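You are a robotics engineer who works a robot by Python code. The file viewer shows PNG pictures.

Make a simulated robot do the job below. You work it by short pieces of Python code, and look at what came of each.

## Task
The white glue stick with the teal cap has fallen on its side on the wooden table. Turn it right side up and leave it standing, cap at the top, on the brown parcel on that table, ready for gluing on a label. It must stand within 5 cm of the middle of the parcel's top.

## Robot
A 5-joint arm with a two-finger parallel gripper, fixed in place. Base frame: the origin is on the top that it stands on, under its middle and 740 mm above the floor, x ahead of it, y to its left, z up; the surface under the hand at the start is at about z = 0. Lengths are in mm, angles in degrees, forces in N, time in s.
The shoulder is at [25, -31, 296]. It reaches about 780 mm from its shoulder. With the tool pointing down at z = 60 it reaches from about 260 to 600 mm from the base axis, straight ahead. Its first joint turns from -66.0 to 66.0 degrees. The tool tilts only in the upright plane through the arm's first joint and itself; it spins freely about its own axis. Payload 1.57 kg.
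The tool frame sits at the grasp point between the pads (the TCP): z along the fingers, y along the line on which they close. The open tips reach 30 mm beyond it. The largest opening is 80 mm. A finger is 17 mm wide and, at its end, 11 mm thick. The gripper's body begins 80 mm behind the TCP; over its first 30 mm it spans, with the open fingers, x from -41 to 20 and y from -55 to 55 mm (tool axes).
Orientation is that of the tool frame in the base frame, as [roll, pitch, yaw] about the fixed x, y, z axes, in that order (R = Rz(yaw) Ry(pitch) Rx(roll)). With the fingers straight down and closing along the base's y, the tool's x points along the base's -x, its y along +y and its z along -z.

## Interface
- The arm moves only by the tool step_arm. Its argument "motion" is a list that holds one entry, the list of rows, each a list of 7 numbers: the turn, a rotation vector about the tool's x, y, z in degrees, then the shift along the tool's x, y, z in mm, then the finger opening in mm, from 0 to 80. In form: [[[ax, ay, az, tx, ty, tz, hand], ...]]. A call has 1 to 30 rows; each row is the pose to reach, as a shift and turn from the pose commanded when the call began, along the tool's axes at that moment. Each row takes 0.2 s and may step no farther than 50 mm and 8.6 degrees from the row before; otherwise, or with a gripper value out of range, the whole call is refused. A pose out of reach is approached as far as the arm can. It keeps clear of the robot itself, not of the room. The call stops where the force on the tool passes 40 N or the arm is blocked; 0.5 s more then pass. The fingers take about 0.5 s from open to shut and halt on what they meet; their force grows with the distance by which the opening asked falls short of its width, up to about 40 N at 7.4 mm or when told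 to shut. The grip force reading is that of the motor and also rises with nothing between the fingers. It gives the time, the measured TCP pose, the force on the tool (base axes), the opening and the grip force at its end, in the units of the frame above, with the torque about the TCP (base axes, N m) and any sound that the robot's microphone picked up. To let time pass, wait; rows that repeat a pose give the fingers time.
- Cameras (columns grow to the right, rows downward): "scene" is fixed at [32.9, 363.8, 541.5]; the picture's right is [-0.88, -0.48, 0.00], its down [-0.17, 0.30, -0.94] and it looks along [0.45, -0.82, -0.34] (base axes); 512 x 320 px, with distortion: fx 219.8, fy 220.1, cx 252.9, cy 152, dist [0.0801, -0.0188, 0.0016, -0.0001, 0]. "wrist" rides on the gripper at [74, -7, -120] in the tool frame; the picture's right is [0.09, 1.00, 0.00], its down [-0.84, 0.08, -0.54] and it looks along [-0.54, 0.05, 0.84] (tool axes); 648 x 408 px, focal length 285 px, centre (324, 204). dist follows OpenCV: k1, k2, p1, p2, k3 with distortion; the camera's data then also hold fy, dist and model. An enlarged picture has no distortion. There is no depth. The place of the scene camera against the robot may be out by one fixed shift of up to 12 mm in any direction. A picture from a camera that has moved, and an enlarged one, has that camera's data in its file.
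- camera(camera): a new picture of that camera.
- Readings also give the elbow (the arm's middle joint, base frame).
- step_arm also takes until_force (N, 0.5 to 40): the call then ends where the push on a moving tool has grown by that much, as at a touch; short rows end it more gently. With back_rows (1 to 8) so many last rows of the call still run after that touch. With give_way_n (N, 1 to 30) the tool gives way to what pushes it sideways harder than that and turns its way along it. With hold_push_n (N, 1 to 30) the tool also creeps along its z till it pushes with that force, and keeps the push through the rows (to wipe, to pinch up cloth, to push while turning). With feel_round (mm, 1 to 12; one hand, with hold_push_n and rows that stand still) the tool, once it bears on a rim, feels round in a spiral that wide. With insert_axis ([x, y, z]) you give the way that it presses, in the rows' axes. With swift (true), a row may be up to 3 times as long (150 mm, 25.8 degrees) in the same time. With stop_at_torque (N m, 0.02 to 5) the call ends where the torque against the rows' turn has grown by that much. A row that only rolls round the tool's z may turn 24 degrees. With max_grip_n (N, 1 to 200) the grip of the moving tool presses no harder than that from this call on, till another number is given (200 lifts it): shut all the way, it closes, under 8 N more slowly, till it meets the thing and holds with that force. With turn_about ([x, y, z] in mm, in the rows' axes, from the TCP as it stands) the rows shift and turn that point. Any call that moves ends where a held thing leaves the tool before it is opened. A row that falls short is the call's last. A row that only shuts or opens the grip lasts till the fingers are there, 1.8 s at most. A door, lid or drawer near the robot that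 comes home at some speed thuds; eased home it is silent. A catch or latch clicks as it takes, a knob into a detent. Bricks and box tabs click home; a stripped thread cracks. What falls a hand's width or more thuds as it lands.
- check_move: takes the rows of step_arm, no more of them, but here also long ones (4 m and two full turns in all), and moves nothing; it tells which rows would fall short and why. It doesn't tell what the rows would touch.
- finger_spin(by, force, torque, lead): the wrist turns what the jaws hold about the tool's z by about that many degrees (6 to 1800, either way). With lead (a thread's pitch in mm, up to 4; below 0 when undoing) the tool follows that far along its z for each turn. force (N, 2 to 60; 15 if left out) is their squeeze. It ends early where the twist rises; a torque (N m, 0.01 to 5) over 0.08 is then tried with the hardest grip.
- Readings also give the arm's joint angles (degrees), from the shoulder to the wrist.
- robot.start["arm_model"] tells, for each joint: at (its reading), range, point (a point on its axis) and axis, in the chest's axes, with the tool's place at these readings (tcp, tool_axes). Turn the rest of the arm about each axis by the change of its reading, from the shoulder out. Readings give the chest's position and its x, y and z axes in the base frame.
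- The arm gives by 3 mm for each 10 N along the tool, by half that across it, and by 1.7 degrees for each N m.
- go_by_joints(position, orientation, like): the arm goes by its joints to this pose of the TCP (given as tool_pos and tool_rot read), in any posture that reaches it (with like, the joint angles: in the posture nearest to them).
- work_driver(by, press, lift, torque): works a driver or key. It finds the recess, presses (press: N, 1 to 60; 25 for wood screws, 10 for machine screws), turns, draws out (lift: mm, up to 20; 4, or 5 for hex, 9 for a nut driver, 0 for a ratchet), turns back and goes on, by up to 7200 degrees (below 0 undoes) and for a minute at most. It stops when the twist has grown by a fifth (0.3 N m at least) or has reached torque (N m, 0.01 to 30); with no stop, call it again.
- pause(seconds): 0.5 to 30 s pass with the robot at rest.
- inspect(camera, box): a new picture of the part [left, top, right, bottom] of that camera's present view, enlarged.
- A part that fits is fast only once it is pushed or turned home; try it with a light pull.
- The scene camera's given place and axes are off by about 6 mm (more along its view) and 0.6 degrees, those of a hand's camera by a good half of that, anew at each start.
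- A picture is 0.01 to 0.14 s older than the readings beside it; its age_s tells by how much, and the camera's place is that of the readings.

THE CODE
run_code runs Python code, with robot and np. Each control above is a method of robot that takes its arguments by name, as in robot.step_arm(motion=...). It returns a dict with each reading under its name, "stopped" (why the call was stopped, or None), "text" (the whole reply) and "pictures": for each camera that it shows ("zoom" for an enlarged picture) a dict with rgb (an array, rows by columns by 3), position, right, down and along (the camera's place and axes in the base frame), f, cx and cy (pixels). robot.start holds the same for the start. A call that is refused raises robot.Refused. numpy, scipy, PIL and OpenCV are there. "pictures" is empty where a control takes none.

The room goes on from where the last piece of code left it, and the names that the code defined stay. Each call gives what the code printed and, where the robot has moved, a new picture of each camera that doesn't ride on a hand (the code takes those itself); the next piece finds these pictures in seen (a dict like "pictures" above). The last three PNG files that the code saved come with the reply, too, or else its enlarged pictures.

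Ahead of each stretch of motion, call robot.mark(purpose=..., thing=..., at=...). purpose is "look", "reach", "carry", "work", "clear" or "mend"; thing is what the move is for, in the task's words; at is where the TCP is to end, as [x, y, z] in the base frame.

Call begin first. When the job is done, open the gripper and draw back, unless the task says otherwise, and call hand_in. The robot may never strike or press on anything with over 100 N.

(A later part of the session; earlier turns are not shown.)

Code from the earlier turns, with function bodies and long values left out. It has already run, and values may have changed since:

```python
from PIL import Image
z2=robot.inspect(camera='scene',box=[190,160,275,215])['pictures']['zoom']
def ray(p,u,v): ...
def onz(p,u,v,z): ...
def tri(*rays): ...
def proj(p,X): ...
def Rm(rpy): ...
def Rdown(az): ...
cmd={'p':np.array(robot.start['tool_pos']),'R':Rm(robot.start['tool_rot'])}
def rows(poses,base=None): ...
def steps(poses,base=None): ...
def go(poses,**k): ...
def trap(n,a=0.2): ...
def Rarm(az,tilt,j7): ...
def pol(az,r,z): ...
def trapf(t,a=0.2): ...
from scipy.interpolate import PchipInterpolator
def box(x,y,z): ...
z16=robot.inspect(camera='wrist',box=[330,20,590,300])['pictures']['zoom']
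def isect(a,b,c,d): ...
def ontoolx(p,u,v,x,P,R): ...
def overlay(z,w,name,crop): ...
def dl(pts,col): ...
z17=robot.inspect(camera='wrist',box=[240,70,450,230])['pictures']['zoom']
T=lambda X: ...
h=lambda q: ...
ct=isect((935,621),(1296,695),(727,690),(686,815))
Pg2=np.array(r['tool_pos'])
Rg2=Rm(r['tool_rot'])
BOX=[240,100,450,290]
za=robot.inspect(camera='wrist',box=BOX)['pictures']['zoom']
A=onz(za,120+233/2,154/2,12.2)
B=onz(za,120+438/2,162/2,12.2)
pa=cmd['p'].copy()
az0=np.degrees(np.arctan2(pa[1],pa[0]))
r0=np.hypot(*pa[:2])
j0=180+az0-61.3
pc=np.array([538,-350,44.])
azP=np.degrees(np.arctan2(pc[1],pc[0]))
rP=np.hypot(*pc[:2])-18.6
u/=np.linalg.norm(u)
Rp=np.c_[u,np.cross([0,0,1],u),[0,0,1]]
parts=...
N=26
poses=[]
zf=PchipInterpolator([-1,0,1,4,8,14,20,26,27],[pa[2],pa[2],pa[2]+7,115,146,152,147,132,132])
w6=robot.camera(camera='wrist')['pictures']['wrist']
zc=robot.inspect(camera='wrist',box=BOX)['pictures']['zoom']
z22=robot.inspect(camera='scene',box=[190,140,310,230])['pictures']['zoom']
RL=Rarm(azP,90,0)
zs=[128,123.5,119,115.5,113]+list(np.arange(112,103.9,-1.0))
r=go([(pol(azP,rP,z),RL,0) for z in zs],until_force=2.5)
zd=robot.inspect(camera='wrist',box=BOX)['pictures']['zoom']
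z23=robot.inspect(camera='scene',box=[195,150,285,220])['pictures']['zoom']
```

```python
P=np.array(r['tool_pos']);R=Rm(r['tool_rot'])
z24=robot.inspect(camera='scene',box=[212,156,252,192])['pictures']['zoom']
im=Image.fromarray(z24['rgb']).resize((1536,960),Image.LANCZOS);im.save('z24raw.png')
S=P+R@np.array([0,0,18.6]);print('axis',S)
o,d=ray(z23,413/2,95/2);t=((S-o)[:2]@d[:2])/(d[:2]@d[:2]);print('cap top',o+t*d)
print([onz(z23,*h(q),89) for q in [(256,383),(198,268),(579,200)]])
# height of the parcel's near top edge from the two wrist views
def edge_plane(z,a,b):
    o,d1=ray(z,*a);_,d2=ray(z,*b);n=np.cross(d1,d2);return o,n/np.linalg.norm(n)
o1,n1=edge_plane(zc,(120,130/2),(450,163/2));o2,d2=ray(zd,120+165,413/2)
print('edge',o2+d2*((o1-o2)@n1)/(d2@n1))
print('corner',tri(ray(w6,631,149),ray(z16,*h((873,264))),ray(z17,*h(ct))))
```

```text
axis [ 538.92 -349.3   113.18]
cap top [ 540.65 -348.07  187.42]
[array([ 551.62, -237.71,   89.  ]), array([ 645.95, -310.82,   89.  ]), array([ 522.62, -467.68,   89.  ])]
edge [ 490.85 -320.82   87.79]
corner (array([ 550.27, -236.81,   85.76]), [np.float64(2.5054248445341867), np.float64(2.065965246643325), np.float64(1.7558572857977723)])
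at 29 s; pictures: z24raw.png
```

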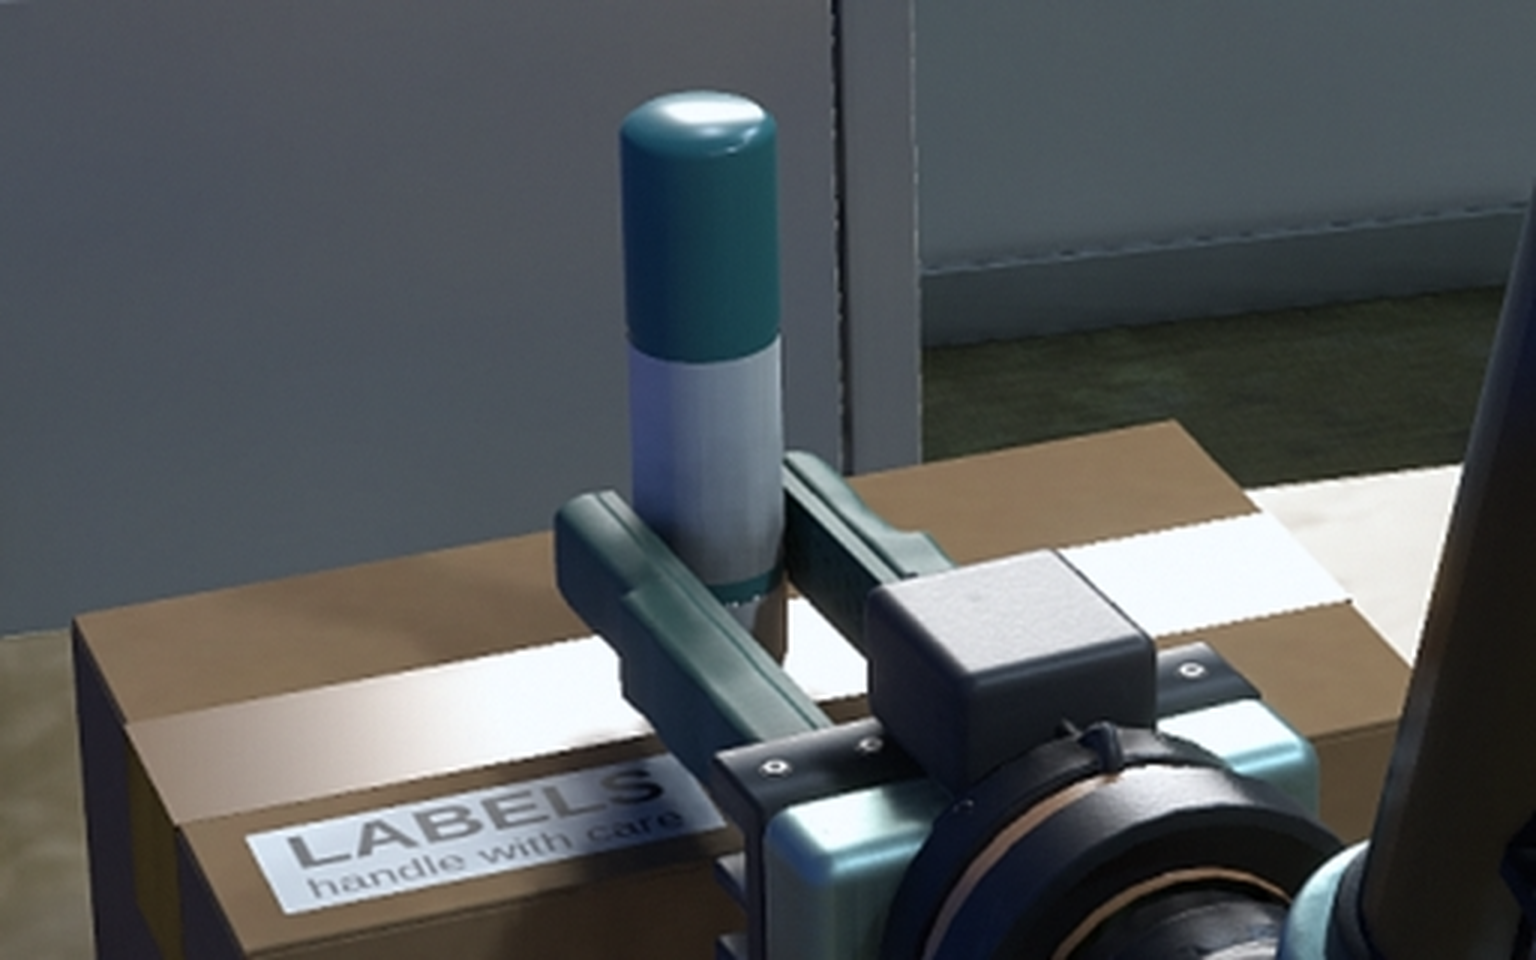

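```python
cmd['p']=pol(azP,rP,113.0);cmd['R']=RL.copy()
r=go([(pol(azP,rP,z),RL,0) for z in (112,111.2,110.6)])
```

```text
clock: 29.4
tool_pos: [523.3, -339.3, 113.1]
tool_rot: [48.0, 89.6, 14.9]
contact_force: [0.8, 1.1, 4.0]
moment: [-0.02, -0.03, 0.0]
gripper_width: 23.5
finger_force: 27.6
joint angles: [32.9, 64.3, 0.0, 95.6, 0.0, -70.2, 0.3]
elbow: [235.8, -155.2, 384.1]
joints allow a turn about the tool's z of: [170.0, -170.0]
chest position: [-0.2, 0.1, 296.2]
chest axes: [[1.0, 0.0, 0.0], [0.0, 1.0, 0.0], [0.0, 0.0, 1.0]]
at 29 s; pictures: scene
```

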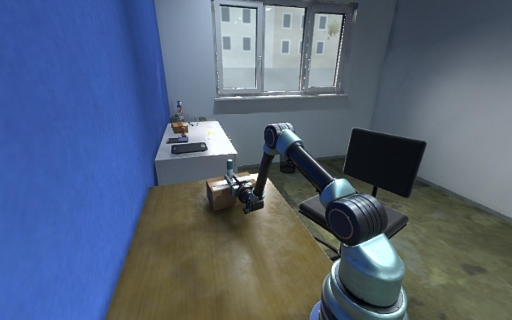

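```python
end=pol(azP,rP-95,185)
robot.mark(purpose='clear',thing='white glue stick with the teal cap',at=end.tolist())
r=go([(cmd['p'].copy(),RL,56)])
if r['gripper_width']>50:
    poses=[(pol(azP,rP-95*s,110.6+(185-110.6)*s**1.7),RL,56) for s in trap(9,0.35)]
    r=go(poses)
w7=robot.camera(camera='wrist')['pictures']['wrist'];Image.fromarray(w7['rgb']).resize((1296,816),Image.LANCZOS).save('w7.png')
z25=robot.inspect(camera='scene',box=[195,150,285,220])['pictures']['zoom'];Image.fromarray(z25['rgb']).resize((1024,640),Image.LANCZOS).save('z25.png')
```

```text
clock: 30.6
tool_pos: [523.2, -339.3, 112.9]
tool_rot: [46.8, 89.6, 13.9]
contact_force: [-1.2, -0.1, -0.1]
mean force: [0.23, 0.14, 0.33]
moment: [0.01, 0.0, 0.0]
gripper_width: 55.4
finger_force: 0.0
joint angles: [32.9, 64.4, 0.0, 95.6, 0.0, -70.2, 0.3]
elbow: [235.8, -155.2, 384.1]
joints allow a turn about the tool's z of: [170.0, -170.0]
chest position: [-0.2, 0.1, 296.2]
chest axes: [[1.0, 0.0, 0.0], [0.0, 1.0, 0.0], [0.0, 0.0, 1.0]]
clock: 32.8
tool_pos: [442.5, -287.1, 183.5]
tool_rot: [75.9, 89.7, 43.0]
contact_force: [0.9, -1.3, -1.1]
moment: [0.01, 0.05, -0.02]
gripper_width: 55.4
finger_force: 0.0
joint angles: [33.1, 41.2, 0.0, 126.8, 0.0, -78.1, 0.3]
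elbow: [192.0, -124.1, 476.4]
joints allow a turn about the tool's z of: [170.0, -170.0]
chest position: [-0.2, 0.1, 296.2]
chest axes: [[1.0, 0.0, 0.0], [0.0, 1.0, 0.0], [0.0, 0.0, 1.0]]
at 33 s; pictures: scene, w7.png, z25.png
```

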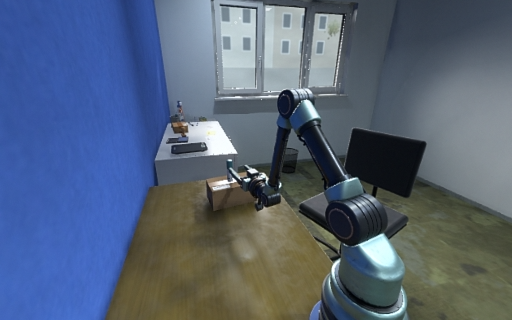

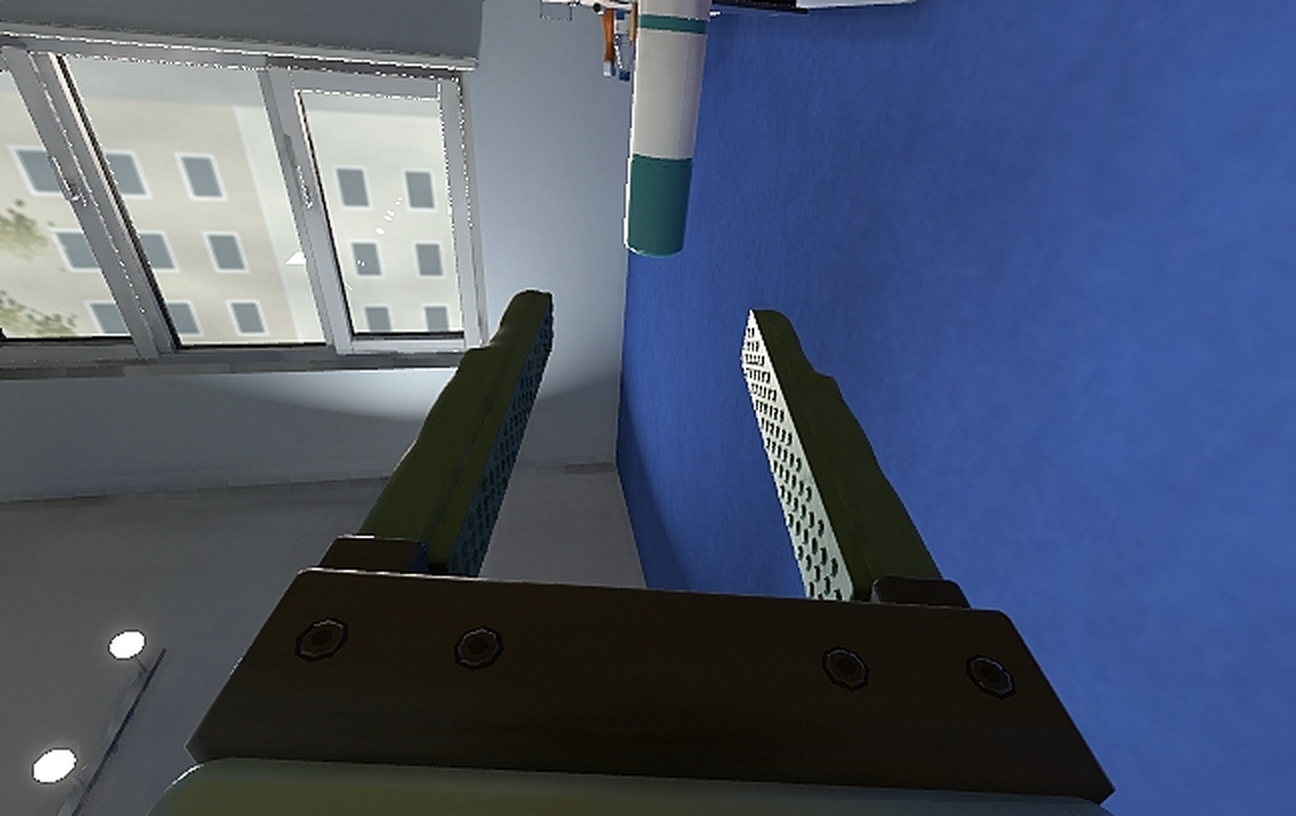

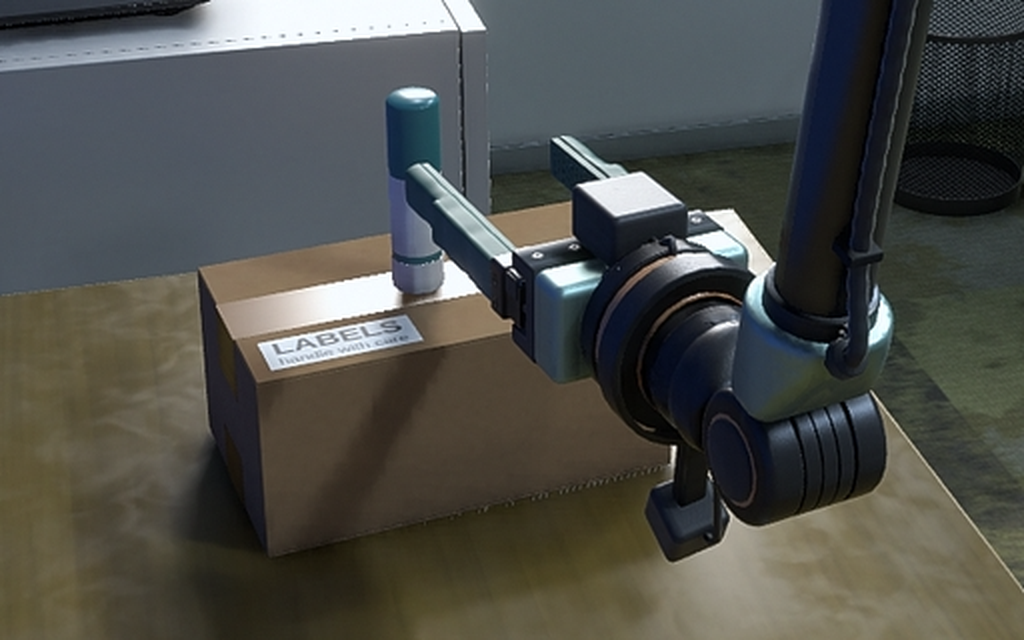

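```python
c0=np.array([onz(z2,*q,90) for q in [(136,185),(402,132),(343,68),(100,112)]])
foot=onz(z25,418/2,283/2,90)
print('foot',foot,'middle',c0.mean(0),'off',np.linalg.norm(foot-c0.mean(0)))
print('corner shifts',onz(z25,*h((256,383)),90)-c0[0],onz(z25,*h((198,268)),90)-c0[3])
tip=np.array(r['tool_pos'])+30*Rm(r['tool_rot'])[:,2];print('tips to stick',np.linalg.norm((tip-foot)[:2])-12)
```

```text
foot [ 542.05 -348.04   90.  ] middle [ 536.22 -351.33   90.  ] off 6.691983765166335
corner shifts [-0.59 -0.03  0.  ] [0.14 0.04 0.  ]
tips to stick 74.73474065467391
at 33 s; pictures: none, as the robot has not moved
```

Request:
hand_in()

```text
Handed in.
```

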